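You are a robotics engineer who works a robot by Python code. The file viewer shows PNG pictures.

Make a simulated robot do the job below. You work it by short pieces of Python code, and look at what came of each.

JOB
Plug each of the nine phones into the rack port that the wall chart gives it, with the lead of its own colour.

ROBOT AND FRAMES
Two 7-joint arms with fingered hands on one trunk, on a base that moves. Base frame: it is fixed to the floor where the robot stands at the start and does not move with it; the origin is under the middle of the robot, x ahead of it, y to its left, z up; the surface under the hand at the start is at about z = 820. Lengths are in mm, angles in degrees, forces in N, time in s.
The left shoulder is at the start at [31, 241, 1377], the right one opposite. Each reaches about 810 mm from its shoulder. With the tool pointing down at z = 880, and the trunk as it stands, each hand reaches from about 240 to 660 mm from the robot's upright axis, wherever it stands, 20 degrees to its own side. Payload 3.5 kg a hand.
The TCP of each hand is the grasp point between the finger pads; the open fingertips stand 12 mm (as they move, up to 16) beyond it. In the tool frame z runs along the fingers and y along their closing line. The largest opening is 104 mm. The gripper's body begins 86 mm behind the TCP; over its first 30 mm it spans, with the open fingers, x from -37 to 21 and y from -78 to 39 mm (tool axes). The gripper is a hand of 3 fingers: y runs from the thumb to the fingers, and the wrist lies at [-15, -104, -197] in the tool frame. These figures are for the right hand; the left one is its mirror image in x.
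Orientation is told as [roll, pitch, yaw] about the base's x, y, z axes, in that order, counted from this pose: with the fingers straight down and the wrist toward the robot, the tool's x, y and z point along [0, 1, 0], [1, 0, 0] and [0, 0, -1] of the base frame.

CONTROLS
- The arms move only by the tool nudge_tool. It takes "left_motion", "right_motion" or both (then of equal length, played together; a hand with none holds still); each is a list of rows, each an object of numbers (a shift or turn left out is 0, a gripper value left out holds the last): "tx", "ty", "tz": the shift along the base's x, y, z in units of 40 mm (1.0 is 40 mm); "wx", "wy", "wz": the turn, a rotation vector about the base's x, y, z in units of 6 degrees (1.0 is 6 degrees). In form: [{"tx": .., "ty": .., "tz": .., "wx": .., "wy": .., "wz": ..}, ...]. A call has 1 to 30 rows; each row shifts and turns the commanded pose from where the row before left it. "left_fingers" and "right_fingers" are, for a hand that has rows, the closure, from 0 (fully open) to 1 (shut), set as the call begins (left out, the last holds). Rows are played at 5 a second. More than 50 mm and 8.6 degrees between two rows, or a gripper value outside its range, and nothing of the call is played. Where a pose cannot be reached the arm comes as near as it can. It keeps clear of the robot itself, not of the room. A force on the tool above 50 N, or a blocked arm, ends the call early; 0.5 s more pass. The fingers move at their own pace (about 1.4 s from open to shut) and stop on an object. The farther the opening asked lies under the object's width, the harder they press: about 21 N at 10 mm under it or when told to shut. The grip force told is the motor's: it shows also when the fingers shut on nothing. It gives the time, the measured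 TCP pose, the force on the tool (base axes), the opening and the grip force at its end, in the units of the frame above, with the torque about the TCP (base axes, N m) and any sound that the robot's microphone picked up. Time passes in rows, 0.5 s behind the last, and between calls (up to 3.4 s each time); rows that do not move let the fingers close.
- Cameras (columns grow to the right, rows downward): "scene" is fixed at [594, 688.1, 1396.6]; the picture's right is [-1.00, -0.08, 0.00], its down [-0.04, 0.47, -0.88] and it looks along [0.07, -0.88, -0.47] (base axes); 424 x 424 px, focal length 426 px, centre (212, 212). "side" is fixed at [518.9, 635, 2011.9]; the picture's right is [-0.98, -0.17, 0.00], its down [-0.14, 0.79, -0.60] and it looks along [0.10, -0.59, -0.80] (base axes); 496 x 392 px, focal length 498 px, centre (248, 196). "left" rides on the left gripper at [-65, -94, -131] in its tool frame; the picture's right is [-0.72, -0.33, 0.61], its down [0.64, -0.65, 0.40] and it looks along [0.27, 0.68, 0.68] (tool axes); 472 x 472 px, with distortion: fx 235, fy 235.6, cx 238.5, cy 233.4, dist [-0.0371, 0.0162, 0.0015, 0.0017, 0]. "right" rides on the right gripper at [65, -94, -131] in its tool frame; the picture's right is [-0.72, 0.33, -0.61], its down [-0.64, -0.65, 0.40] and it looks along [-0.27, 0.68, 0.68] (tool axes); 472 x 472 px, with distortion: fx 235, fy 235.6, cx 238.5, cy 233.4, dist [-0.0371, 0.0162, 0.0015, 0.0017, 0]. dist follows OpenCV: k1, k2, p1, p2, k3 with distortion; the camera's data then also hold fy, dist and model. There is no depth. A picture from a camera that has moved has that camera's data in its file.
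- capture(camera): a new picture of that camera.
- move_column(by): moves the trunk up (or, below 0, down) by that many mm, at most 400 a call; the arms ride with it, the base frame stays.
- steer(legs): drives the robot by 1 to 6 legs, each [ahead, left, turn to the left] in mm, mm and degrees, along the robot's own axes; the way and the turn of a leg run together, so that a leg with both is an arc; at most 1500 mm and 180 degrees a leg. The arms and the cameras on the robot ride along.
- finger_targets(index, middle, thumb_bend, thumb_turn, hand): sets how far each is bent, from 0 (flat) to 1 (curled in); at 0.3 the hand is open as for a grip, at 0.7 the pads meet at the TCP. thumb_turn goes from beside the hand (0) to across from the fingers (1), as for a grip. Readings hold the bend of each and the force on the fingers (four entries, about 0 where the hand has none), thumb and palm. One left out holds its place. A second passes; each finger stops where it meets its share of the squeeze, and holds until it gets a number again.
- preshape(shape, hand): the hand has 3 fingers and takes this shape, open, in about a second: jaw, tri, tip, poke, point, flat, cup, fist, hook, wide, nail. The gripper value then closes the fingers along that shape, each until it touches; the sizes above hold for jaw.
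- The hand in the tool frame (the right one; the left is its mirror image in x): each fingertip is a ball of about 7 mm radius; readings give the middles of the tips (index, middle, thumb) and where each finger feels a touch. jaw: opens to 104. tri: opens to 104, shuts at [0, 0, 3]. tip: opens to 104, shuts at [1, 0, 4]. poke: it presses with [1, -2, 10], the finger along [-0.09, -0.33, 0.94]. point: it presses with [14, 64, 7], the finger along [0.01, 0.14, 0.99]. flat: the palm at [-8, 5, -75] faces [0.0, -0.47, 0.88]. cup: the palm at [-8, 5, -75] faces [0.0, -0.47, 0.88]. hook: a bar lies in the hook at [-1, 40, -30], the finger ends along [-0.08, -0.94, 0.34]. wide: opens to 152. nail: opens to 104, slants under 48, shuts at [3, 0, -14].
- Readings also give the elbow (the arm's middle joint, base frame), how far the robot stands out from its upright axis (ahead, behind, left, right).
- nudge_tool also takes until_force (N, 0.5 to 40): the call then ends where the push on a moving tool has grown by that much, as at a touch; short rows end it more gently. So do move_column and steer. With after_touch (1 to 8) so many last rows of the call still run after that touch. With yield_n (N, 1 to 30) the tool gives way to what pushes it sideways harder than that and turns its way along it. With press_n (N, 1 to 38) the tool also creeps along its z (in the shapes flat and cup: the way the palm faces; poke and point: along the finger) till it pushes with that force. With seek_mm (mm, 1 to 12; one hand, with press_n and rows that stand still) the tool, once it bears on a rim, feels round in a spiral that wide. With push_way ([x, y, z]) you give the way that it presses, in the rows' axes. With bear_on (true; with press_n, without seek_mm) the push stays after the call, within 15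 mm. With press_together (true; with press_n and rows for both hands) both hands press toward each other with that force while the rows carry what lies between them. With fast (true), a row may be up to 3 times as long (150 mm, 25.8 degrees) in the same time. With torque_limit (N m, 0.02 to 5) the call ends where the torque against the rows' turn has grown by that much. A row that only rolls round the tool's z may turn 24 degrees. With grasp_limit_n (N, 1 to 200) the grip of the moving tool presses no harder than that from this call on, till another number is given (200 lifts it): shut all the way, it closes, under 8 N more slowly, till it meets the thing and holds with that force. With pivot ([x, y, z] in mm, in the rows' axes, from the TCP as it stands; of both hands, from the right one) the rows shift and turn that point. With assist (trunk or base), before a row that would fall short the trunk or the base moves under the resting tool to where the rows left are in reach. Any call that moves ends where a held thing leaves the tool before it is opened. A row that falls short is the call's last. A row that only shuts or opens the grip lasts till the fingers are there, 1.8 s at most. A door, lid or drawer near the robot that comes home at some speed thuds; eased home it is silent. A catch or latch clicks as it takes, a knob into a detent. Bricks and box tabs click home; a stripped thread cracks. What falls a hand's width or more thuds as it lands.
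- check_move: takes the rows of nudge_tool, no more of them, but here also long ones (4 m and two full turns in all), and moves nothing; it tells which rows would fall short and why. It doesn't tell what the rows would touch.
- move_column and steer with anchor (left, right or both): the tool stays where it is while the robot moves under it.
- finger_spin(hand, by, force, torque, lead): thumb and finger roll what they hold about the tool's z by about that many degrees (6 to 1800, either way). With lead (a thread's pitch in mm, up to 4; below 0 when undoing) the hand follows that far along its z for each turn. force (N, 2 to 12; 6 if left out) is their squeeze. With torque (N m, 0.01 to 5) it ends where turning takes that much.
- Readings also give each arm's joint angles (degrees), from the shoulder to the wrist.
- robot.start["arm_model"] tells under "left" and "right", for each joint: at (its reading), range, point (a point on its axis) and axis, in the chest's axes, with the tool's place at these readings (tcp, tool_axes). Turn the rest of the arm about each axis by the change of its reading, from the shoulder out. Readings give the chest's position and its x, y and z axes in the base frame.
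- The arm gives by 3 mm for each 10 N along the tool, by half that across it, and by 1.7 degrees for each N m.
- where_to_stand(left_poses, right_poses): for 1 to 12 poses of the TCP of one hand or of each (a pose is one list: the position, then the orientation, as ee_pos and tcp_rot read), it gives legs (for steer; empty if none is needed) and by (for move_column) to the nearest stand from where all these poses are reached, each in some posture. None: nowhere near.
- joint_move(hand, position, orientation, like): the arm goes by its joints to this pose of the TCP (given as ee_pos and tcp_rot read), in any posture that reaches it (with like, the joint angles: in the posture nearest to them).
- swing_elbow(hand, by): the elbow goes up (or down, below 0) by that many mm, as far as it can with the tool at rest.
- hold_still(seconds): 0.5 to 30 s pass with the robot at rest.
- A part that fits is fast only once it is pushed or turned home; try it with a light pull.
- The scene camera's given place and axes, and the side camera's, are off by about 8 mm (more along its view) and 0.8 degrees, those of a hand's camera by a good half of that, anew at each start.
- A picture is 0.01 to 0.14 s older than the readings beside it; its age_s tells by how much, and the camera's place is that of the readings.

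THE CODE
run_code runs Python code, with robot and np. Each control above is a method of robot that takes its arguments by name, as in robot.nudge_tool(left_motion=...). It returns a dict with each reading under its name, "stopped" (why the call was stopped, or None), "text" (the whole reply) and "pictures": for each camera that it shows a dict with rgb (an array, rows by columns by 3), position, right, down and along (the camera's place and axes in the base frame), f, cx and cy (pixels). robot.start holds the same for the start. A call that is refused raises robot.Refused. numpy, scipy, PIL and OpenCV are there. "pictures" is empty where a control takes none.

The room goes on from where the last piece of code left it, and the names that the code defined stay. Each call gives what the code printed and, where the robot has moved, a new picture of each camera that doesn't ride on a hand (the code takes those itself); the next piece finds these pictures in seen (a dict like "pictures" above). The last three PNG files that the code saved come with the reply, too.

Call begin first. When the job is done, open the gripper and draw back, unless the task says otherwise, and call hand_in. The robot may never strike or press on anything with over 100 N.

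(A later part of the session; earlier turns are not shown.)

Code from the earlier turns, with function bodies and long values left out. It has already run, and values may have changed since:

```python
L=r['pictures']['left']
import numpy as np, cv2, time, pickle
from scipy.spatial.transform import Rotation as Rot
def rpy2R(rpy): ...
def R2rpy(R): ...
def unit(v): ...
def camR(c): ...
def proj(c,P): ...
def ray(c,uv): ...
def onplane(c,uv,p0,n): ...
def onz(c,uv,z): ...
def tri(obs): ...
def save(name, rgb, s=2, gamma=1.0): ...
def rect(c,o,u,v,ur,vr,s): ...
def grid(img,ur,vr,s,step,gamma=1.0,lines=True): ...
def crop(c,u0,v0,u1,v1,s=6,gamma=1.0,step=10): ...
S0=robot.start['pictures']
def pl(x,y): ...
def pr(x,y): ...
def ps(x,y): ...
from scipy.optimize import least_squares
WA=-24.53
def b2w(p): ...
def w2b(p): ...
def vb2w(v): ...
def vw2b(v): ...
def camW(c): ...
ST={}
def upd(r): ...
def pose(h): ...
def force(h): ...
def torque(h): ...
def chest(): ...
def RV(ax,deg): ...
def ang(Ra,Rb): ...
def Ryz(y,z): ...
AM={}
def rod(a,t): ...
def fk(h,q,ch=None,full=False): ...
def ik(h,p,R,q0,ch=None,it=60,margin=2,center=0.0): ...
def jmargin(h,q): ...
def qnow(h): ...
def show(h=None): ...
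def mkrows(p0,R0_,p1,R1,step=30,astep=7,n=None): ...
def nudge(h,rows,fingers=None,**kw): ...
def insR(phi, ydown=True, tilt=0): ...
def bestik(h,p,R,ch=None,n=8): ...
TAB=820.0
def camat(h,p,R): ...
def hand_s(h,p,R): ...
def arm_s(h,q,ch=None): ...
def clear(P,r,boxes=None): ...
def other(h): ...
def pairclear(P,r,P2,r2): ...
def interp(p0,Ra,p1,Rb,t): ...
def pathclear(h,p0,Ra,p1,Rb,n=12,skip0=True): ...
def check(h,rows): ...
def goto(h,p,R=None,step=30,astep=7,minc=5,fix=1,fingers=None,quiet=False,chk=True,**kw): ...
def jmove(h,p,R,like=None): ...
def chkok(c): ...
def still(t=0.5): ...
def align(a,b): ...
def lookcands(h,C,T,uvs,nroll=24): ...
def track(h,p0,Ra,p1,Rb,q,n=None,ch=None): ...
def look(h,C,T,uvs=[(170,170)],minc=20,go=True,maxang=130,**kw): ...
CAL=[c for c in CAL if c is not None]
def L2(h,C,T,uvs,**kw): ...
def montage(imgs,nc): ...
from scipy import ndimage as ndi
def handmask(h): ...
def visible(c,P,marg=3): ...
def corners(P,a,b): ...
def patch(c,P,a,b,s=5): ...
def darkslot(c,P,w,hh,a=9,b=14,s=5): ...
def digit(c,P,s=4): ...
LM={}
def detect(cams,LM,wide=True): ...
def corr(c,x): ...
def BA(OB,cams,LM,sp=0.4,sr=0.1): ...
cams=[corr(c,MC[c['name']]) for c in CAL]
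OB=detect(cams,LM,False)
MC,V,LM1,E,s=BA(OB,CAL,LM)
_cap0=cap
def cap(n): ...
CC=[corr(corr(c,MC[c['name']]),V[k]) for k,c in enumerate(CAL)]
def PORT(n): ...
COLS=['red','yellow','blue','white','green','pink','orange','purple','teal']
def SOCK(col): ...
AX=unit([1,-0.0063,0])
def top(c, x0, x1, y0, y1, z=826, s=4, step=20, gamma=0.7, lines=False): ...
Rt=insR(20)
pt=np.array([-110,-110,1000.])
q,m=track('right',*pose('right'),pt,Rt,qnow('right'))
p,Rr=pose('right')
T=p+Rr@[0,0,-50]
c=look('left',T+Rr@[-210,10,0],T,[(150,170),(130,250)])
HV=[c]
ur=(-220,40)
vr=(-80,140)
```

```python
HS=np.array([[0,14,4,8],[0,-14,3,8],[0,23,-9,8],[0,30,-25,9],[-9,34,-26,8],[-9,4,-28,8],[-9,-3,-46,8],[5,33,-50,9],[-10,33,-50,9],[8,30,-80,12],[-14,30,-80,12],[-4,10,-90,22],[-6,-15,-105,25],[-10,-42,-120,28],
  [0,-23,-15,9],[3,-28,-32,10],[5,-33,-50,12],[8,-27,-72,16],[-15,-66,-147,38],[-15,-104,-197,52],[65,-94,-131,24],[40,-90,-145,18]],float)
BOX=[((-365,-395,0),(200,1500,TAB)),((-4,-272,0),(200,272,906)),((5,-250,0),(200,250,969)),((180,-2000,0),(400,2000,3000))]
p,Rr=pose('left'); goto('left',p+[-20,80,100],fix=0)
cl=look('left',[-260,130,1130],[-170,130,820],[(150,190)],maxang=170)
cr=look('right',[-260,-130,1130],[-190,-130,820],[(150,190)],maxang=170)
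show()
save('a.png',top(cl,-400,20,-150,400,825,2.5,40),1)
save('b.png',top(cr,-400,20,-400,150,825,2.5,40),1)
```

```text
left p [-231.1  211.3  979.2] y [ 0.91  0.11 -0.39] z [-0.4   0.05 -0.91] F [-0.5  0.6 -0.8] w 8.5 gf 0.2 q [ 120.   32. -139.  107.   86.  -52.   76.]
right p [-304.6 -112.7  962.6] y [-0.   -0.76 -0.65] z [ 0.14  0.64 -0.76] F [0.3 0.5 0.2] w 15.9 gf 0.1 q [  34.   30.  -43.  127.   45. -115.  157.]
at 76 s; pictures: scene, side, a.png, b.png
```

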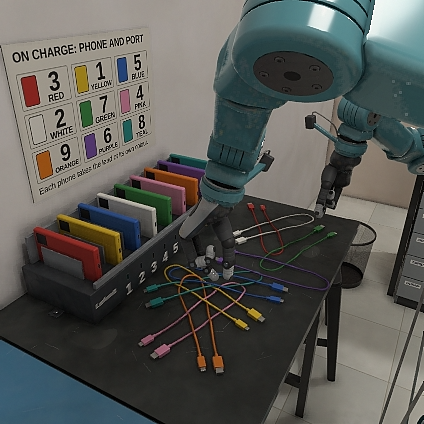

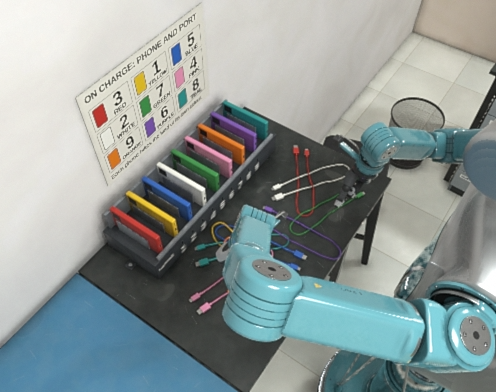

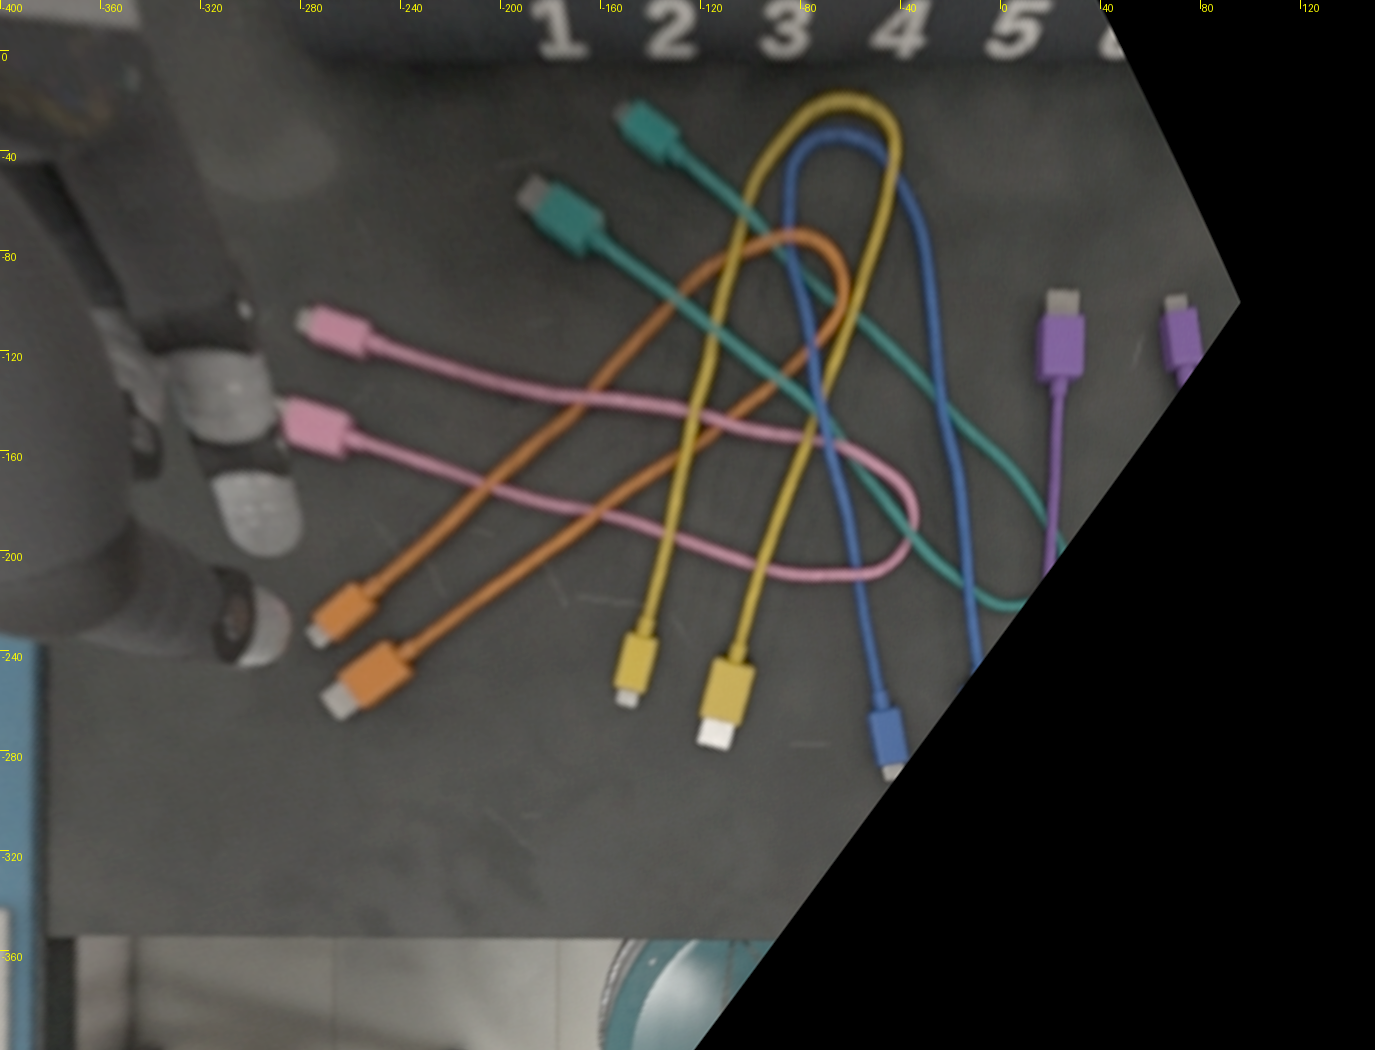

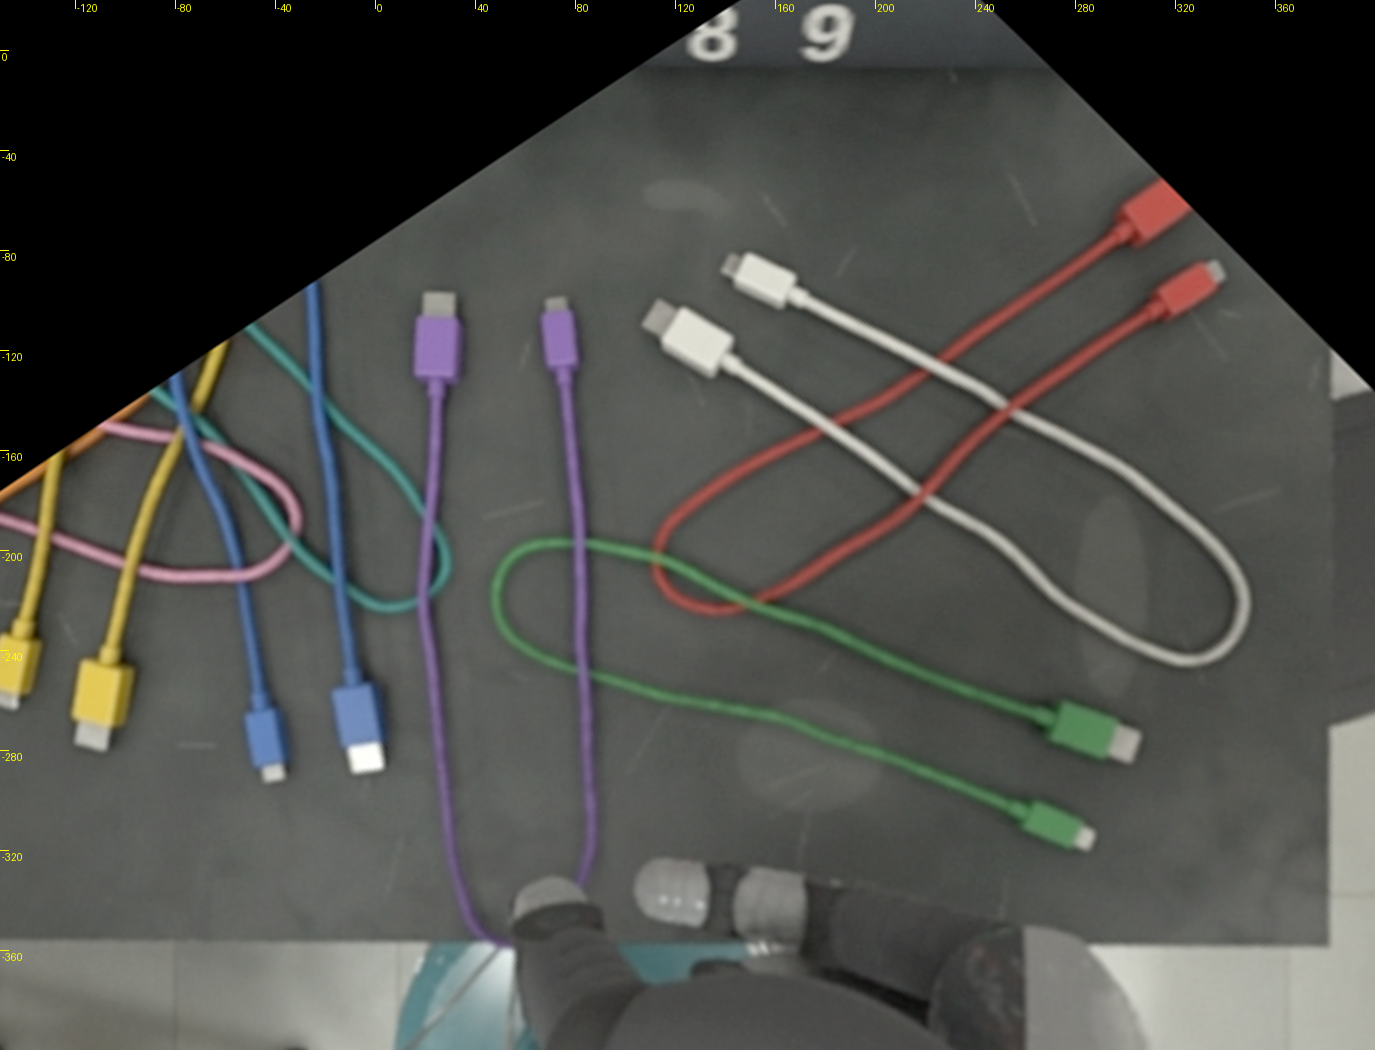

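```python
lib5 = r'''
from scipy.optimize import minimize
from scipy import ndimage as ndi
DIM={'A':dict(L=24,W=16.5,T=8,l=12,w=12,t=4.5,r=1.3,rs=0.3,rl=8,rr=3),'C':dict(L=22,W=12,T=7,l=6.7,w=8.3,t=2.6,r=1.3,rs=1.1,rl=8,rr=3)}
HUE=dict(red=(165,35,30),yellow=(190,160,35),blue=(35,80,160),white=(190,190,182),green=(40,120,45),pink=(200,115,150),orange=(195,100,20),purple=(105,50,150),teal=(20,120,112))
SG=np.array([[i,j,k] for i in(-1,1) for j in(-1,1) for k in(-1,1)],float)
def parts(kind,D=None):
    d=DIM[kind] if D is None else D
    a=np.linspace(0,2*np.pi,12,endpoint=False)
    cyl=np.array([[x,d['rr']*np.cos(t),d['rr']*np.sin(t)] for x in(-d['L']-d['rl'],-d['L']) for t in a])
    hb=np.array([d['L'],d['W'],d['T']])/2; hs=np.array([d['l'],d['w'],d['t']])/2
    cb=np.array([-d['L']/2,0,0]); cs=np.array([d['l']/2,0,0])
    sh=np.array([[x,s*(hs[1]-d['rs'])+d['rs']*np.cos(t),u*(hs[2]-d['rs'])+d['rs']*np.sin(t)] for x in (0,d['l']) for s in(-1,1) for u in(-1,1) for t in np.arctan2(u,s)+np.radians([-45,0,45])])
    return [('body',cb+SG*(hb-d['r']),d['r'],cb,hb-0.4),('shell',sh,0,cs,hs-0.2),('relief',cyl,0,np.array([-d['L']-d['rl']/2-15,0,0]),np.array([d['rl']/2+15,2.6,2.6]))]
def colorness(rgb,col):
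    rgb=np.asarray(rgb,float); m=rgb.mean(-1,keepdims=True); ch=rgb-m
    if col=='white': return np.clip((m[...,0]-55)/70,0,1)*np.clip(1.5-np.linalg.norm(ch,axis=-1)/(m[...,0]+10)*6,0,1)
    h=np.array(HUE[col],float); hc=h-h.mean(); s0=np.linalg.norm(hc)/(h.mean()+20); hc=unit(hc)
    a=ch@hc; b=np.linalg.norm(ch-a[...,None]*hc,axis=-1)
    return np.clip((a-1.5*np.maximum(b-0.2*a,0))/(m[...,0]+20)/s0/0.8,0,1)
def prep(c,col):
    k='_'+col
    if k not in c:
        I=(255*(c['rgb']/255.)**0.7).astype(np.float32)
        c[k]=np.dstack([cv2.GaussianBlur(I,(0,0),0.5),cv2.GaussianBlur(colorness(c['rgb'],col).astype(np.float32),(0,0),0.5)])
    return c[k]
def bil(I,uv):
    x=np.clip(uv[:,0],0,I.shape[1]-1.001); y=np.clip(uv[:,1],0,I.shape[0]-1.001); i=x.astype(int); j=y.astype(int); a=(x-i)[:,None]; b=(y-j)[:,None]
    return (I[j,i]*(1-a)+I[j,i+1]*a)*(1-b)+(I[j+1,i]*(1-a)+I[j+1,i+1]*a)*b
def hitbox(o,X,cen,half):
    d=X-o; d=np.where(abs(d)<1e-9,1e-9,d); t1=(cen-half-o)/d; t2=(cen+half-o)/d
    tn=np.minimum(t1,t2).max(1); tf=np.maximum(t1,t2).min(1); return tn<tf,tn
def contour(c,kind,P,R,occ=None,D=None,ds=0.9):
    """silhouette samples in the plug frame: points, outward normals, part index"""
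    o=(c['position']-P)@R; PT=parts(kind,D); out=[]
    for k,(nm,V,r,cen,half) in enumerate(PT):
        w=unit(V.mean(0)-o); e1=unit(np.cross(w,[0.31,0.17,0.93])); e2=np.cross(w,e1); Q=V-o
        uv=(np.stack([Q@e1,Q@e2],1)/(Q@w)[:,None]*1000).astype(np.float32)
        idx=cv2.convexHull(uv,returnPoints=False)[:,0]; X=[];N=[]
        for a,b in zip(idx,np.roll(idx,-1)):
            n=np.cross(Q[a],Q[b]); ln=np.linalg.norm(uv[a]-uv[b])/1000*(Q[a]@w)
            if ln<1.2: continue
            n=unit(n); n=-n if n@(V.mean(0)-V[a])>0 else n
            m=max(1,int(ln/ds)); t=(np.arange(m)+.5)[:,None]/m
            X.append(V[a]+(V[b]-V[a])*t+n*r); N.append(np.tile(n,(m,1)))
        X=np.vstack(X);N=np.vstack(N); ok=np.ones(len(X),bool)
        for k2,(nm2,V2,r2,cen2,half2) in enumerate(PT):
            if k2==k and k!=2: continue
            hit,tn=hitbox(o,X+N*0.9,cen2,half2)
            if k==2 and k2==2: ok&=~(hit&(X[:,0]<-DIM[kind]['L']-DIM[kind]['rl']+.1)); continue
            if {k,k2}=={0,2}: ok&=~hit
            elif k==0: ok&=~(hit&(tn<1))
            else: ok&=~(hit&((tn<1)|(X[:,0]<0.3)))
        if k==1: ok&=X[:,0]>0.5
        if occ is not None and len(occ):
            S=(occ[:,:3]-P)@R-o; dX=X-o; L=np.linalg.norm(dX,axis=1); u=dX/L[:,None]; t=u@S.T
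            d2=(S**2).sum(1)[None]-t**2
            ok&=~((d2<(occ[:,3]+1.2)**2)&((t<L[:,None]+3)|(occ[:,4]>0))).any(1)
        out.append((X[ok],N[ok],np.full(ok.sum(),k)))
    return [np.concatenate(z) for z in zip(*out)]
def edgeres(c,col,P,R,X,N,K,rng):
    I=prep(c,col); uv=proj(c,P+X@R.T); n=proj(c,P+(X+N*0.3)@R.T)-uv; sc=np.linalg.norm(n,axis=1)/0.3; n/=np.linalg.norm(n,axis=1)[:,None]
    ss=np.arange(-rng,rng+1e-6,0.25); pos=uv[:,None]+ss[None,:,None]*n[:,None]
    f=lambda d: bil(I,(pos+d*n[:,None]).reshape(-1,2)).reshape(len(X),len(ss),4)
    a=f(-0.75);b=f(0.75); ai=f(-1.8); bo=f(1.8)
    g=np.linalg.norm(a[...,:3]-b[...,:3],axis=2)
    wc=np.clip(ai[...,3]-bo[...,3],0,1)
    w=np.where((K==1)[:,None],(1-ai[...,3])*0.8,wc)
    sco=g*(0.02+w)*np.exp(-0.5*(ss/rng*1.2)**2)[None]; j=sco.argmax(1); i=np.arange(len(X))
    for _ in range(4):
        jl=np.maximum(j-1,0); jr=np.minimum(j+1,len(ss)-1); j=np.where(g[i,jl]>g[i,j],jl,np.where(g[i,jr]>g[i,j],jr,j))
    wt=np.clip(g[i,j]*w[i,j]/14,0,1)*((j>0)&(j<len(ss)-1))*((uv>1)&(uv<470)).all(1)
    return uv+ss[j][:,None]*n,n,wt
def fitplug(cams,col,kind,P,R,sp=(3,3,3),sr=(8,8,8),occ=None,D=None,rngs=(5,4,3,2.5,2,1.5,1.5)):
    P0=np.array(P,float);R0_=np.array(R); x=np.zeros(6); sig=np.r_[sp,sr]
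    def PR(x): return P0+R0_@x[:3],R0_@Rot.from_rotvec(np.radians(x[3:])).as_matrix()
    for rng in rngs:
        P,R=PR(x); M=[]
        for c in cams:
            X,N,K=contour(c,kind,P,R,occ,D)
            if len(X): M.append((c,X,*edgeres(c,col,P,R,X,N,K,rng)))
        def res(x):
            P,R=PR(x); return np.concatenate([((proj(c,P+X@R.T)-t)*n).sum(1)*np.sqrt(w)/0.5 for c,X,t,n,w in M]+[x/sig*1.5])
        s=least_squares(res,x,loss='cauchy',f_scale=max(1,rng/1.5),max_nfev=8); x=s.x
    P,R=PR(x); w=np.concatenate([m[4] for m in M]); e=s.fun[:-6]
    qual=float((w*np.exp(-e**2/2)).sum()/len(w)); sd=np.sqrt(np.diag(np.linalg.inv(s.jac.T@s.jac)))*1.5
    return dict(P=P,R=R,q=round(qual,2),sd=sd,x=x,n=len(w),tip=P+R[:,0]*DIM[kind]['l'])
def overlay(c,kind,P,R,occ=None,half=26,size=480,gamma=0.65,extra=None):
    cen=P+R[:,0]*(-7); uv=proj(c,cen); hp=max(8,np.linalg.norm(proj(c,cen+camR(c)[0]*half)-uv)); s=size/2/hp
    a=(uv[0]-hp+np.arange(size)/s).astype(np.float32); b=(uv[1]-hp+np.arange(size)/s).astype(np.float32); A,B=np.meshgrid(a,b)
    img=cv2.remap(np.ascontiguousarray(c['rgb']),A,B,cv2.INTER_CUBIC); img=(255*(img/255.)**gamma).astype(np.uint8)
    X,N,K=contour(c,kind,P,R,occ,ds=1.3)
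    for u in (proj(c,P+X@R.T)-uv+hp)*s: cv2.circle(img,(int(u[0]*8),int(u[1]*8)),10,(0,255,255),-1,cv2.LINE_AA,3)
    if extra is not None:
        for u in (proj(c,extra)-uv+hp)*s: cv2.circle(img,(int(u[0]*8),int(u[1]*8)),10,(255,40,40),-1,cv2.LINE_AA,3)
    return img
def flat(kind,x,y,hd):
    R=RV([0,0,1],hd); return np.array([x,y,TAB+DIM[kind]['T']/2])+R[:,0]*DIM[kind]['L']/2,R
def pdesc(f,kind):
    R=f['R']; cen=f['P']-R[:,0]*DIM[kind]['L']/2
    return 'cen %s head %.1f pitch %.1f roll %.1f q %.2f sd %s'%(cen.round(1),np.degrees(np.arctan2(R[1,0],R[0,0])),np.degrees(np.arcsin(R[2,0])),np.degrees(np.arctan2(R[2,1],R[2,2])),f['q'],f['sd'].round(1))
'''
open('lib5.py','w').write(lib5); exec(lib5)
cs=[CC[k] for k in (1,2,4,6,7)]+[HV[0],cr]
t=time.time()
fa=fitplug(cs,'white','A',*flat('A',-117,-129,58)); print(pdesc(fa,'A'),time.time()-t)
fc=fitplug(cs,'white','C',*flat('C',-92,-156,64)); print(pdesc(fc,'C'))
save('a.png',montage([overlay(c,'A',fa['P'],fa['R'],size=380) for c in cs],4),1)
save('b.png',montage([overlay(c,'C',fc['P'],fc['R'],size=380) for c in cs+[CC[3]]],4),1)
# dimension fit
def fitdims(cams,col,kind,f):
    D=dict(DIM[kind]); 
    for it in range(4):
        f=fitplug(cams,col,kind,f['P'],f['R'],D=D,rngs=(2,1.5))
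        A=[];b=[]
        for c in cams:
            X,N,K=contour(c,kind,f['P'],f['R'],None,D); t,n,w=edgeres(c,col,f['P'],f['R'],X,N,K,2)
            uv=proj(c,f['P']+X@f['R'].T); e=((t-uv)*n).sum(1)
            def J(dX): return ((proj(c,f['P']+(X+dX*0.1)@f['R'].T)-uv)*n).sum(1)/0.1
            E=np.eye(3); cols=[J(np.tile(E[i],(len(X),1))) for i in range(3)]
            cols+=[J(np.outer((K==0)*X[:,0]/D['L']-(K==2),E[0])),J(np.outer((K==0)*X[:,1]/D['W'],E[1])),J(np.outer((K==0)*X[:,2]/D['T'],E[2])),
                   J(np.outer((K==1)*X[:,0]/D['l'],E[0])),J(np.outer((K==1)*X[:,1]/D['w'],E[1])),J(np.outer((K==1)*X[:,2]/D['t'],E[2]))]
            ww=np.sqrt(w/(1+(e/0.6)**2)); A.append(np.array(cols).T*ww[:,None]); b.append(e*ww)
        x=np.linalg.lstsq(np.vstack(A),np.concatenate(b),rcond=None)[0]
        for k,v in zip('LWTlwt',x[3:]): D[k]+=v
    return {k:round(float(v),2) for k,v in D.items()},pdesc(f,kind)
print(fitdims(cs,'white','A',fa)); print(fitdims(cs+[CC[3]],'white','C',fc))
```

```text
cen [-117.4 -127.9  824.1] head 57.4 pitch -3.0 roll -1.1 q 0.51 sd [0.1 0.2 0.2 1.2 0.6 0.4] 0.8733692169189453
cen [ -92.2 -155.1  823.7] head 62.7 pitch -3.1 roll -2.8 q 0.66 sd [0.1 0.2 0.2 1.9 0.8 0.6]
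({'L': 24.01, 'W': 16.28, 'T': 8.19, 'l': 10.16, 'w': 12.11, 't': 4.83, 'r': 1.3, 'rs': 0.3, 'rl': 8.0, 'rr': 3.0}, 'cen [-117.6 -127.8  824.3] head 57.9 pitch -2.0 roll -0.2 q 0.60 sd [0.1 0.1 0.1 1.1 0.5 0.3]')
({'L': 22.09, 'W': 12.57, 'T': 6.59, 'l': 6.32, 'w': 8.71, 't': 1.9, 'r': 1.3, 'rs': 1.1, 'rl': 8.0, 'rr': 3.0}, 'cen [ -92.3 -154.9  824.1] head 62.9 pitch -2.6 roll -0.9 q 0.68 sd [0.1 0.1 0.1 1.  0.6 0.5]')
at 76 s; pictures: a.png, b.png
```

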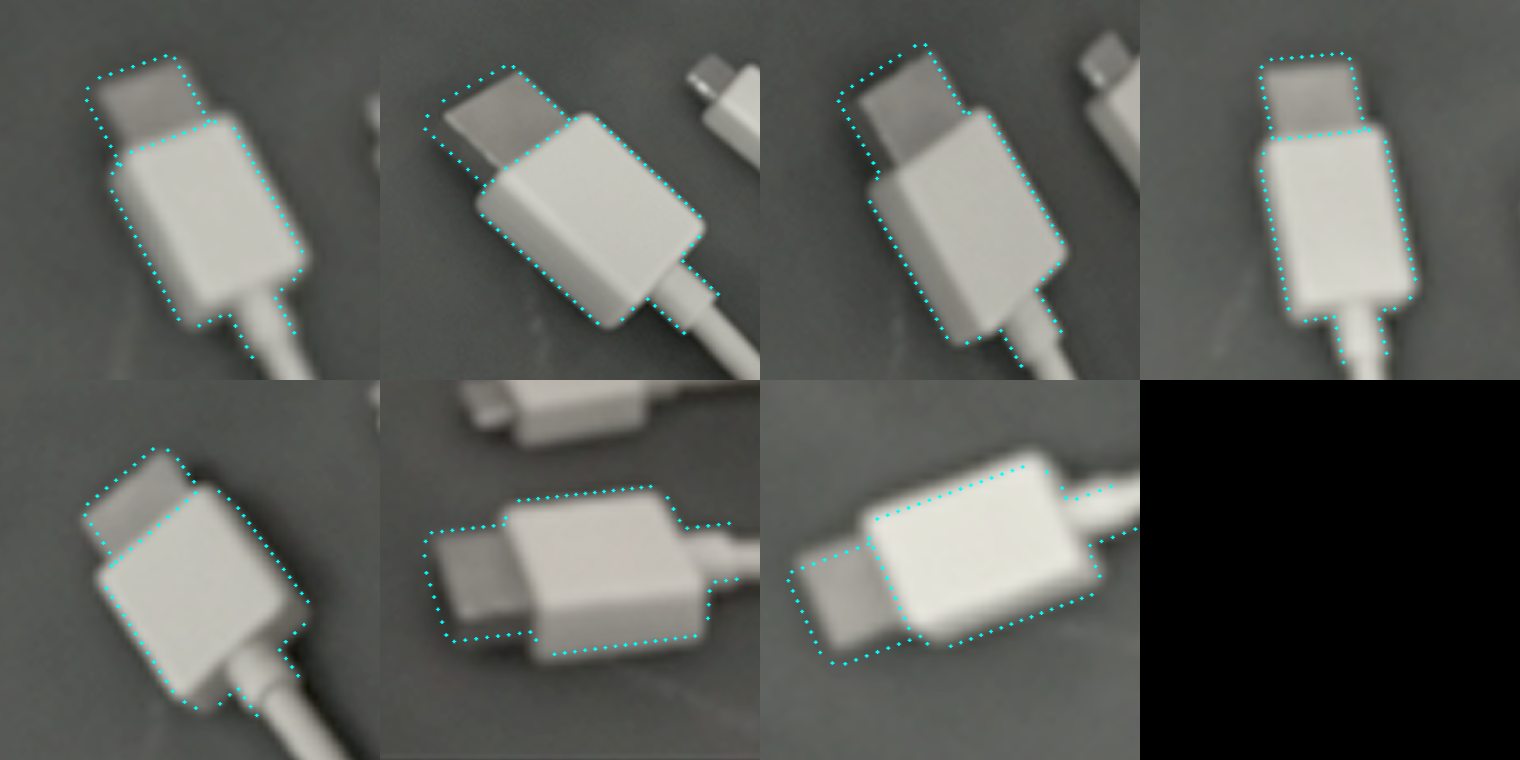

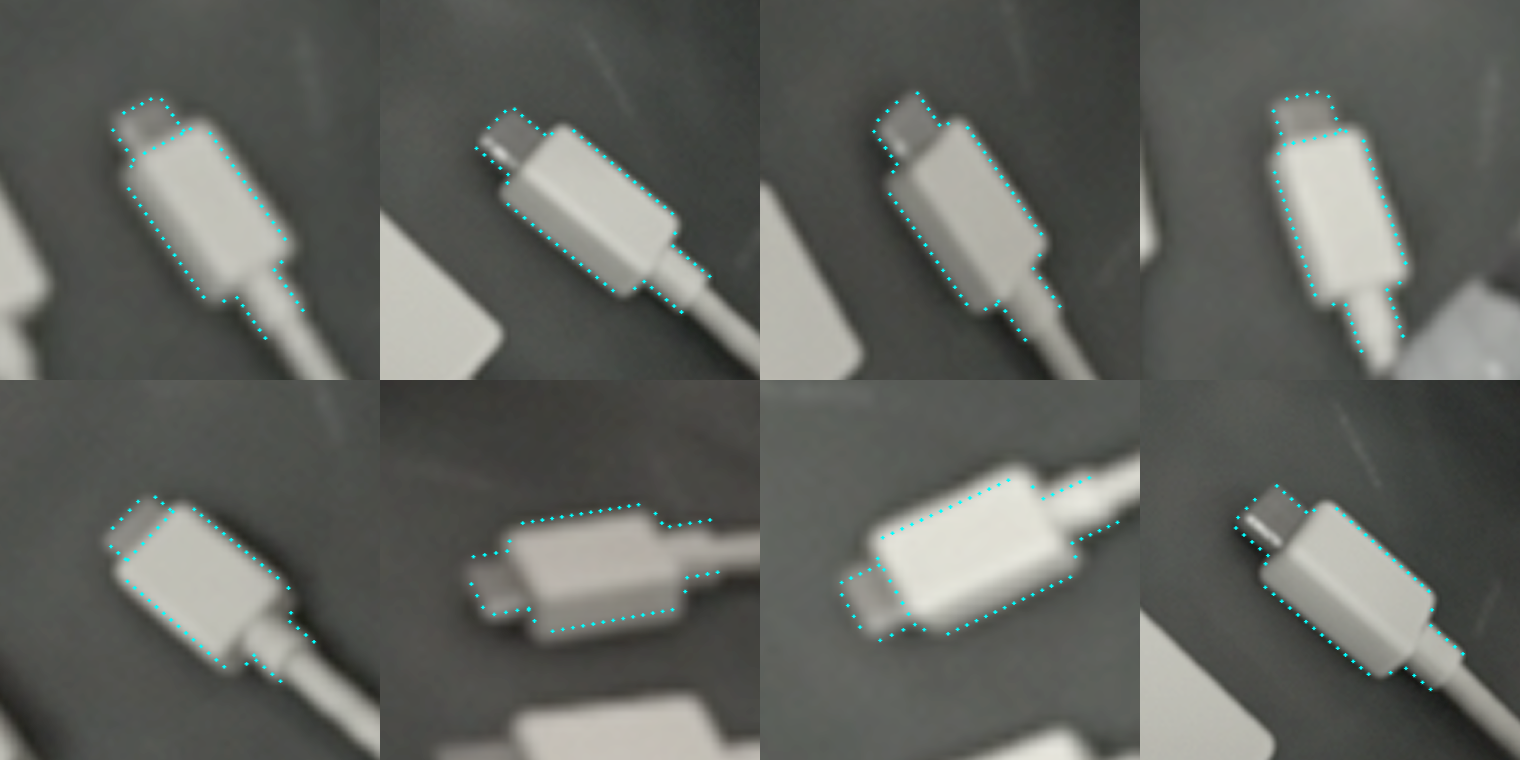

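```python
DIM['A'].update(W=16.1,l=10.2); DIM['C'].update(W=12.2,T=6.8,l=6.5)
Lw=camW(L); Sw=camW(S0['side']); Cw=camW(S0['scene'])
print(onz(Lw,(340,323),0),onz(Lw,(330,310),0),onz(Sw,(330,292),0),onz(Sw,(364,262),0),onz(Cw,(299,417),0),onz(Cw,(331,381),0))
print('base rim',onz(Sw,(356,370),100),onz(Sw,(375,325),100),onz(Sw,(420,312),100), b2w([2,-3.6,0]))
lib6 = r'''
def pickR(Rp,sig,th):
    t=np.radians(th); return Ryz(sig*Rp[:,1],np.sin(t)*Rp[:,0]-np.cos(t)*Rp[:,2])
def plugR_ins(sig):
    w=np.array([0,0,-1.*sig]); return np.array([AX,w,np.cross(AX,w)]).T
def mkchest(bx,by,hd,cz):
    k=(1377-cz)/98.; pit=1.8+2.8*k; off=9.5+15.5*k
    Rz=RV([0,0,1],hd); return np.array([bx,by,cz])+Rz@[off,0,0],Rz@RV([0,1,0],pit)
def bodyclear(h,q,ch):
    P,r=arm_s(h,q,ch); Q=(P-ch[0])@ch[1]
    d=np.hypot((Q[:,0]+5)/1.0,Q[:,1]/1.25)-115-r; d[-6:-3]=99
    return np.where(Q[:,2]<150,d,99).min()
def qscore(h,q,ch):
    P,r=arm_s(h,q,ch); r_=AM[h]['rng']; m=np.minimum(q-r_[:,0],r_[:,1]-q); m[3]=min(q[3]-22,r_[3,1]-q[3])
    return min(m.min(),(clear(P,r)[-12:].min()-10)/2,bodyclear(h,q,ch)/2)
def simpath(h,q,way,ch):
    sc=qscore(h,q,ch); qs=[q]
    for (p0,Ra),(p1,Rb) in zip(way[:-1],way[1:]):
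        n=int(max(1,np.ceil(ang(Ra,Rb)/22),np.ceil(np.linalg.norm(p1-p0)/110)))
        for t in np.linspace(0,1,n+1)[1:]:
            p,R=interp(p0,Ra,p1,Rb,t); q,e,a=ik(h,p,R,q,ch,it=14,center=0.25)
            if e>2 or a>1: return -99,qs
            sc=min(sc,qscore(h,q,ch))
        qs.append(q)
    return sc,qs
RNG=np.random.default_rng(1)
def multiik(h,p,R,ch,n=8):
    out=[]; r=AM[h]['rng']
    for k in range(n):
        q0=np.array([RNG.uniform(0,100),RNG.uniform(0,70),RNG.uniform(-110,30),RNG.uniform(40,120),RNG.uniform(-140,140),RNG.uniform(-90,90),RNG.uniform(-150,150)])
        q,e,a=ik(h,p,R,q0,ch,it=30,center=0.3)
        if e<2 and a<1 and not any(np.abs(q-o).max()<15 for o in out): out.append(q)
    return out
def carryway(cen,hd,sig,th,dest,turn=None,zc=960):
    """from a flat plug at cen/hd to upright in front of dest. list of plug poses"""
    hd=(hd+180)%360-180 if turn is None else turn
    n=max(2,int(np.ceil(abs(hd)/45))); way=[(np.array(cen,float),RV([0,0,1],hd))]
    a=np.array([cen[0],cen[1],zc]); b=np.array([dest[0]-90,dest[1],zc]); a[0]=min(a[0],-70)
    way.append((a,RV([0,0,1],hd)))
    for t in np.linspace(0,1,n+1)[1:]:
        way.append((a+(b-a)*t,RV([0,0,1],hd*(1-t))@RV([1,0,0],-sig*90*t)))
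    way.append((dest+[-45,0,0],plugR_ins(sig))); way.append((dest+[-10,0,0],plugR_ins(sig)))
    return way
def plan(h,cen,hd,sig,th,dest,ch,n=6):
    best=(-99,None,None); hd=(hd+180)%360-180
    for turn in [hd]+([hd-360*np.sign(hd)] if abs(hd)>120 else []):
        way=[(p,pickR(R,sig,th)) for p,R in carryway(cen,hd,sig,th,dest,turn)]
        for q in multiik(h,*way[0],ch,n):
            if qscore(h,q,ch)<=max(best[0],0): continue
            sc,qs=simpath(h,q,way,ch)
            if sc>best[0]: best=(sc,qs,turn)
    return best
'''
open('lib6.py','w').write(lib6); exec(lib6)
print(b2w(ST['robot x, y, heading'][:2]+[0]), chest()[0], mkchest(-677,0,0,1279)[0])
t=time.time()
for bx,by,hd,cz in [(-677,0,0,1279),(-620,0,0,1279),(-620,100,0,1279),(-620,200,0,1279),(-620,0,0,1200),(-620,100,0,1200),(-620,200,0,1200)]:
    b=plan('right',[-119,-25,824],0,-1,45,PORT(6),mkchest(bx,by,hd,cz))
    print(bx,by,hd,cz,round(b[0]),None if b[1] is None else (b[1][0].round(0),b[1][-1].round(0)))
print(time.time()-t)
```

```text
[-292.42  358.45    0.  ] [-225.84  394.5     0.  ] [-288.75 -366.25    0.  ] [-344.49 -586.16    0.  ] [-274.79 -341.78    0.  ] [-334.63 -559.03    0.  ]
base rim [-539.1  -88.5  100. ] [-519.9  -291.81  100.  ] [-646.72 -446.06  100.  ] [-743.63 -160.63    0.  ]
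[-676.93    1.05    0.  ] [-650.07   -0.98 1277.6 ] [-652.    0. 1279.]
-677 0 0 1279 -99 None
-620 0 0 1279 2 (array([  56.,  -13., -107.,   51.,   19.,  -98., -170.]), array([  67.,   23., -107.,   67.,    6.,   -7., -107.]))
-620 100 0 1279 17 (array([  70.,    2., -126.,   74.,   35.,  -95., -155.]), array([  66.,   36., -106.,   68.,   -3.,    3., -102.]))
-620 200 0 1279 14 (array([  75.,   16., -132.,   87., -150.,   90.,   29.]), array([ 45.,  42., -64.,  61., -61.,  26., -70.]))
-620 0 0 1200 10 (array([  83.,  -13., -126.,   74., -128.,  101.,   26.]), array([  53.,   31.,  -68.,   87., -135.,   32.,   11.]))
-620 100 0 1200 15 (array([  89.,    2., -131.,   93., -131.,   99.,   33.]), array([  58.,   45.,  -76.,   88., -112.,   22.,   -5.]))
-620 200 0 1200 15 (array([  88.,   22., -130.,  105., -145.,   99.,   29.]), array([ 57.,  55., -74.,  82., -73.,  23., -45.]))
1.2223708629608154
at 76 s; pictures: none, as the robot has not moved
```

```python
lib7 = r'''
QPARK=np.array([25,25,-15,128,0,-45,10.])
def basepose():
    v=ST['robot x, y, heading']; p=b2w([v[0],v[1],0]); return np.array([p[0],p[1],v[2]-WA])
def park(h):
    p,R=fk(h,QPARK); return jmove(h,p,R,QPARK)
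def drive(bx,by,hd=0,cz=None):
    b=basepose(); legs=[]
    d=RV([0,0,1],-b[2])@np.array([bx-b[0],by-b[1],0])
    if np.linalg.norm(d)>8: legs.append([float(d[0]),float(d[1]),0])
    if abs(hd-b[2])>2: legs.append([0,0,float(hd-b[2])])
    if legs:
        r=upd(robot.steer(legs=legs))
        if r['stopped']: print('STOPPED',r['stopped'])
    if cz is not None and abs(cz-chest()[0][2])>15:
        r=upd(robot.move_column(by=float(cz-chest()[0][2])))
        if r['stopped']: print('STOPPED',r['stopped'])
    still(0.6); print('base',basepose().round(1),'chest',chest()[0].round(0))
'''
open('lib7.py','w').write(lib7); exec(lib7)
for h in ('left','right'):
    print(fk(h,QPARK)[0], qscore(h,QPARK,chest()))
for h in ('left','right'):
    p,Rr=pose(h); goto(h,p+[0,0,70],fix=0); park(h)
show()
drive(-620,100,0)
```

```text
[-112.83  200.67 1200.18] 16.0
[-110.69 -196.92 1200.34] 16.0
left p [-112.4  201.8 1197.3] y [ 0.44 -0.34  0.83] z [ 0.89  0.03 -0.46] F [-0.3 -0.3 -0.3] w 8.5 gf 0.0 q [ 61.  58. -67. 128. -22. -54.  70.]
right p [-111.4 -196.6 1200.7] y [0.44 0.34 0.83] z [ 0.89 -0.03 -0.46] F [ 0.7  0.2 -0.1] w 15.9 gf 0.0 q [ 62.  58. -66. 128. -21. -55.  69.]
base [-616.8   98.5    0.4] chest [-594.   97. 1277.]
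at 87 s; pictures: scene, side
```

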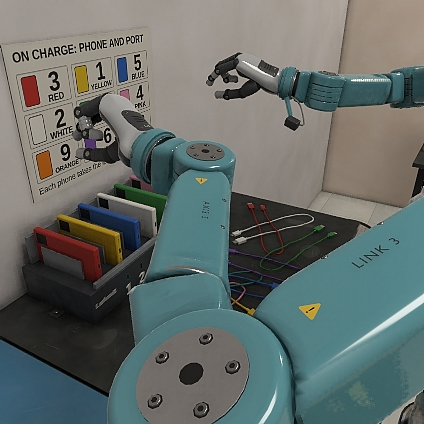

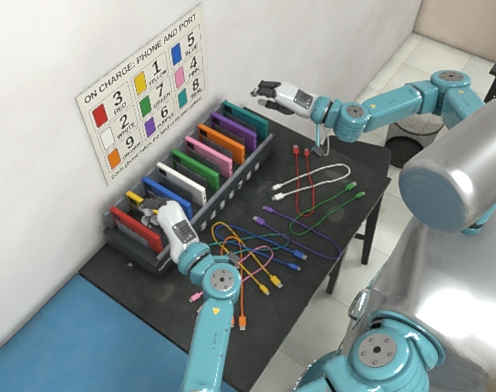

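```python
b=plan('right',[-119,-25,824],0,-1,45,PORT(6),chest(),n=14); print(b[0],[q.round(0) for q in b[1]])
BALL=np.array([0,0,3.7])
Rp=RV([0,0,1],-1); Rg=pickR(Rp,-1,45); pg=np.array([-121,-25,829.])-Rg@BALL
r=jmove('right',pg+[0,0,170],Rg,b[1][1]); show('right')
way=[(p,pickR(R,-1,45)) for p,R in carryway([-119,-25,824],0,-1,45,PORT(6))]
def wayrows(h,way,n=3):
    rows=[]; p0,Ra=pose(h)
    for p,R in way:
        rows+=mkrows(p0,Ra,p,R,n=1); p0,Ra=p,R
    return rows
print(check('right',wayrows('right',way))['text'])
```

```text
15.755209766937838 [array([  73.,    0., -130.,   75., -141.,   93.,   28.]), array([  96.,    3., -130.,   99., -124.,   99.,   32.]), array([  85.,   38., -109.,  115., -145.,   71.,   34.]), array([  46.,   54.,  -70.,  107., -133.,   26.,   14.]), array([  48.,   42.,  -79.,   80., -112.,   12.,  -10.]), array([ 54.,  37., -83.,  70., -85.,  12., -34.])]
right p [-123.3  -26.1 1001.4] y [-0.02 -1.   -0.  ] z [ 0.7  -0.01 -0.71] F [-0.8  1.  -0.6] w 16.0 gf 0.0 q [ 101.    6. -125.  104. -121.  103.   31.]
every row is in reach
right fingertips at the last pose, as now bent (base frame): [[717.0, -200.0, 853.0], [666.0, -208.0, 871.0], [716.0, -200.0, 883.0]]
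at 92 s; pictures: scene, side
```

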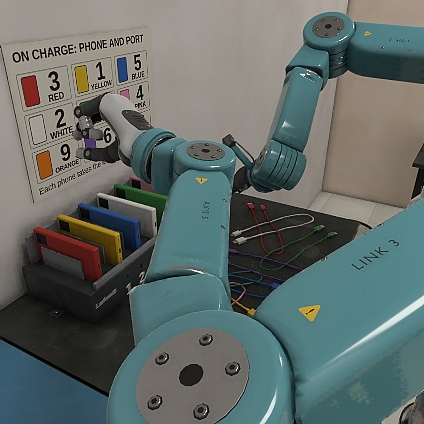

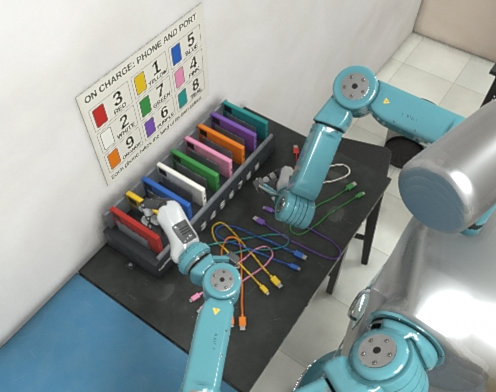

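```python
goto('right',pg+[0,0,35],Rg,fingers=0.68); still(); show('right'); print(ST['right_fingertips'])
def tips(h):
    p,R=pose(h); return p+np.array(ST[h+'_fingertips'])@R.T
def occl(h):
    p,R=pose(h); t=np.array(ST[h+'_fingertips']); S=[]
    for k,d in ((0,unit([0,0.55,-0.83])),(2,unit([0,-0.4,-0.92]))):
        for s in (0,4,8,12,16,20,25): S.append(np.r_[t[k]+d*s,7.2,0])
        S.append(np.r_[t[k]+[0,np.sign(t[k][1])*4,6],4,0])
    S.append(np.r_[t[1],7.5,0]); S=np.array(S)
    X=HS[3:18].copy(); X[:,0]*=1 if h=='right' else -1
    S=np.vstack([S,np.c_[X,np.zeros(len(X))]]); S[:,:3]=p+S[:,:3]@R.T; return S
c=cap('right'); save('a.png',c['rgb'],2,0.75)
f=fitplug([c],'purple','A',*flat('A',-119,-25,-1),sp=(4,4,0.05),sr=(0.3,0.3,8),occ=occl('right')); print(pdesc(f,'A'))
save('b.png',overlay(c,'A',f['P'],f['R'],occl('right'),half=50,size=800,extra=tips('right')),1)
```

```text
right p [-124.   -25.3  867.1] y [-0.02 -1.   -0.  ] z [ 0.7  -0.01 -0.71] F [ 0.2 -1.2  0. ] w 33.0 gf 0.1 q [  80.    2. -130.   85. -135.   97.   31.]
[[-0.2, 23.1, 4.2], [-8.5, -3.4, -47.2], [-0.1, -24.2, 2.7]]
cen [-119.   -25.9  824. ] head -1.3 pitch -0.0 roll 0.0 q 0.91 sd [0.2 0.5 0.  0.3 0.3 3.8]
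at 94 s; pictures: scene, side, a.png, b.png
```

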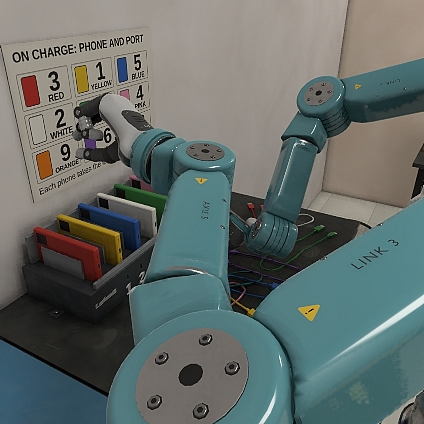

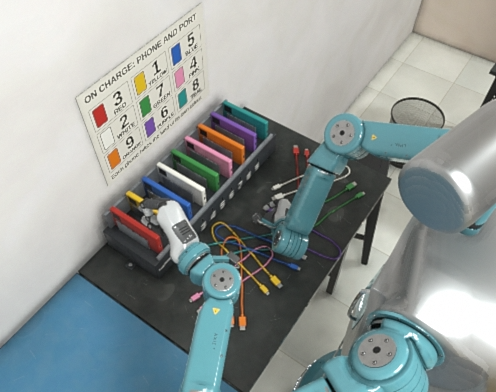

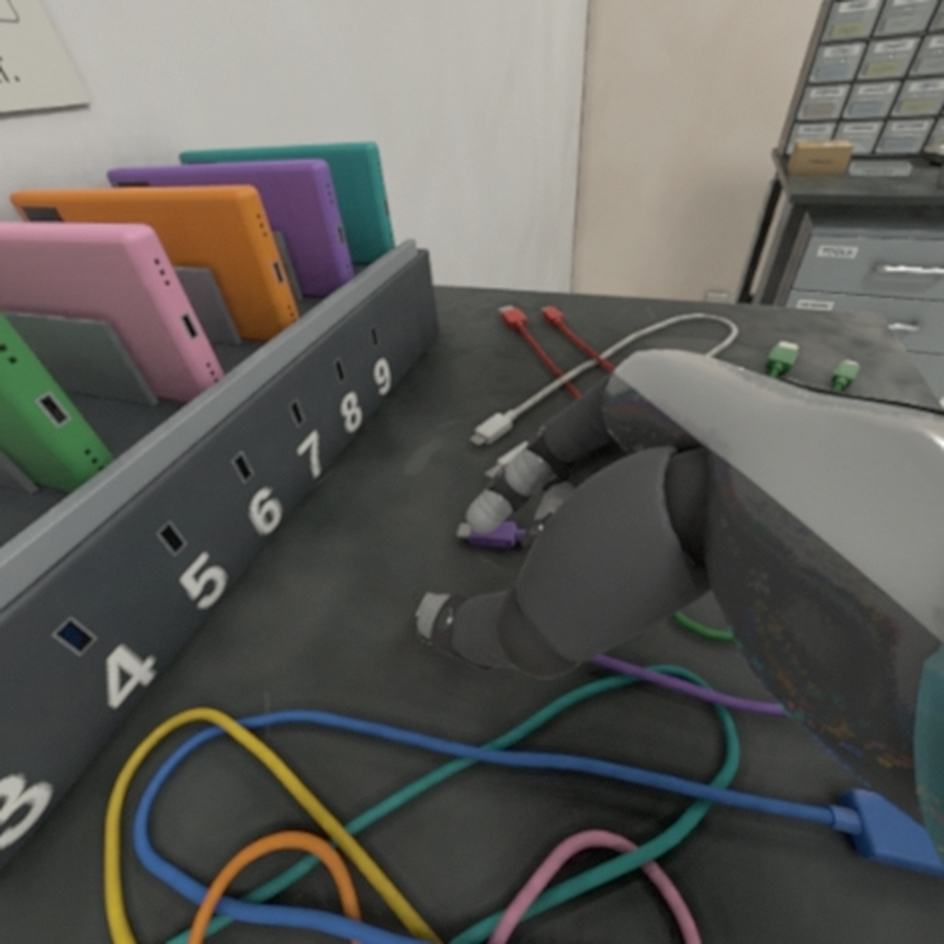

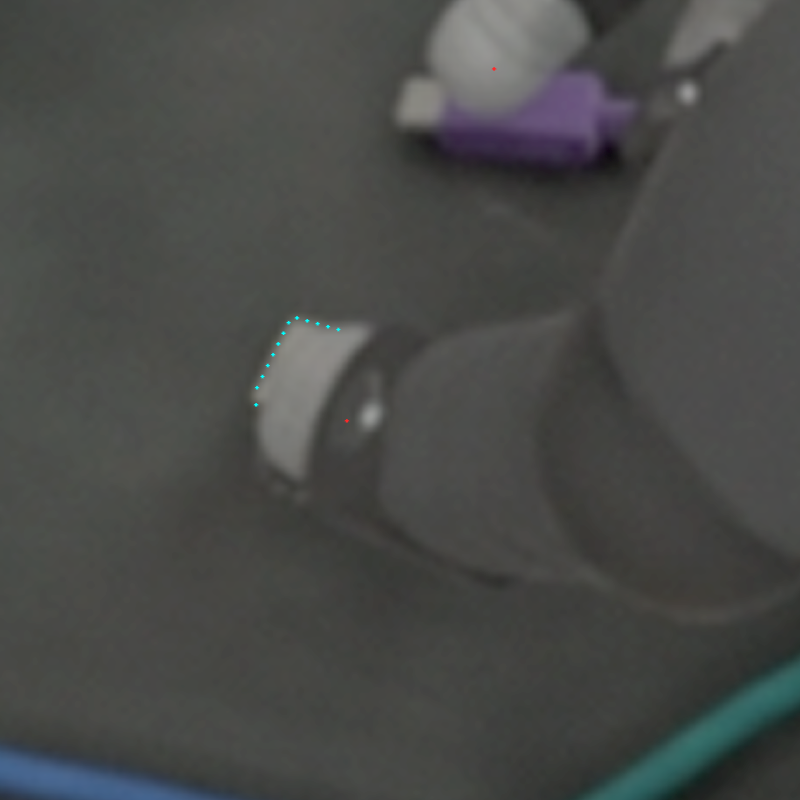

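```python
goto('right',pg+[-50,-10,25],Rg); still()
c=cap('right')
f=fitplug([c],'purple','A',*flat('A',-119,-25,-1),sp=(4,4,0.05),sr=(0.3,0.3,8),occ=occl('right')); print(pdesc(f,'A'))
save('a.png',overlay(c,'A',f['P'],f['R'],occl('right'),half=50,size=600,extra=tips('right')),1)
Rp=RV([0,0,1],np.degrees(np.arctan2(f['R'][1,0],f['R'][0,0]))); Rg=pickR(Rp,-1,45)
g=f['P']-14*Rp[:,0]; g[2]=829; pg=g-Rg@BALL
goto('right',pg+[0,0,20],Rg); goto('right',pg+[0,0,6],Rg,minc=-5); still(); show('right')
p,Rr=pose('right')
r=nudge('right',mkrows(p,Rr,p+[0,0,-12],Rr,n=12),until_force=2.0); print(r['stopped']); still(); show('right'); print(tips('right'),ST['right_finger forces'])
c=cap('right'); save('b.png',overlay(c,'A',f['P'],f['R'],occl('right'),half=50,size=600,extra=tips('right')),1)
print(r['text'])
```

```text
cen [-119.1  -25.2  824. ] head -2.1 pitch -0.0 roll -0.0 q 0.80 sd [0.2 0.2 0.1 0.3 0.3 0.6]
right p [-125.8  -24.9  838.1] y [-0.04 -1.    0.01] z [ 0.71 -0.03 -0.7 ] F [-0.  -0.7 -0.3] w 33.0 gf 0.0 q [  76.   -1. -132.   78. -136.   95.   31.]
stopped in row 7 (right hand): the force on the tool changed by as much as was asked; the commanded pose now lies on the row's line, as far along as the tool got
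right p [-125.   -24.5  832.2] y [-0.04 -1.    0.01] z [ 0.71 -0.03 -0.7 ] F [-0.  -0.1  1. ] w 34.1 gf 0.0 q [  75.   -1. -132.   76. -137.   95.   31.]
[[-123.04  -47.72  829.22]
 [-164.32  -19.48  859.41]
 [-122.24   -0.41  829.68]] [0.1, 0.0, 0.1, 0.0, 0.8, 0.0]
clock: 101.2
left_ee_pos: [819.0, 130.0, 1197.4]
left_tcp_rot: [34.0, -56.1, -61.5]
left_wrist_force: [0.4, -0.4, 0.0]
left_torque: [-0.02, 0.02, 0.0]
left_grip_width: 8.5
left_gripper_force: 0.0
left_shape: tip
left_bend: [0.65, 0.93, 0.67, 1.0]
left_finger forces: [0.0, 0.0, 0.0, 0.1, 0.0, 0.1]
left_fingertips: [[-0.4, 11.6, 4.1], [9.0, -3.5, -46.9], [-0.1, -13.2, 3.3]]
left_joint angles: [61.6, 58.3, -66.8, 127.6, -21.7, -54.0, 70.0]
left_elbow: [609.2, 537.3, 1189.4]
right_ee_pos: [621.3, -136.7, 832.2]
right_tcp_rot: [45.2, -0.2, -116.6]
right_wrist_force: [-0.6, -0.1, 0.2]
right_torque: [0.04, -0.01, 0.0]
right_grip_width: 34.1
right_gripper_force: 0.0
right_shape: tip
right_bend: [0.57, 0.93, 0.57, 1.0]
right_finger forces: [0.1, 0.1, 0.0, 0.0, 0.5, 0.1]
right_fingertips: [[-0.2, 23.1, 4.2], [-8.5, -3.4, -47.2], [-0.4, -24.2, 3.0]]
right_touch: [-, -, [-4.7, -26.6, 11.7]]
right_joint angles: [74.7, -1.2, -131.7, 76.3, -136.6, 94.7, 30.9]
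right_elbow: [428.9, -145.1, 1152.0]
right joints allow a turn about the tool's z of: [240.0, -50.0]
trunk travel left (down, up): [-371.0, 384.0]
robot x, y, heading: [225.1, 179.5, -24.1]
stands out: [586.0, 240.0, 551.0, 304.0]
chest position: [245.7, 168.8, 1277.4]
chest axes: [[0.9092, -0.409, -0.0778], [0.4102, 0.912, 0.0], [0.071, -0.032, 0.997]]
stopped in row 7 (right hand): the force on the tool changed by as much as was asked; the commanded pose now lies on the row's line, as far along as the tool got
at 102 s; pictures: scene, side, a.png, b.png
```

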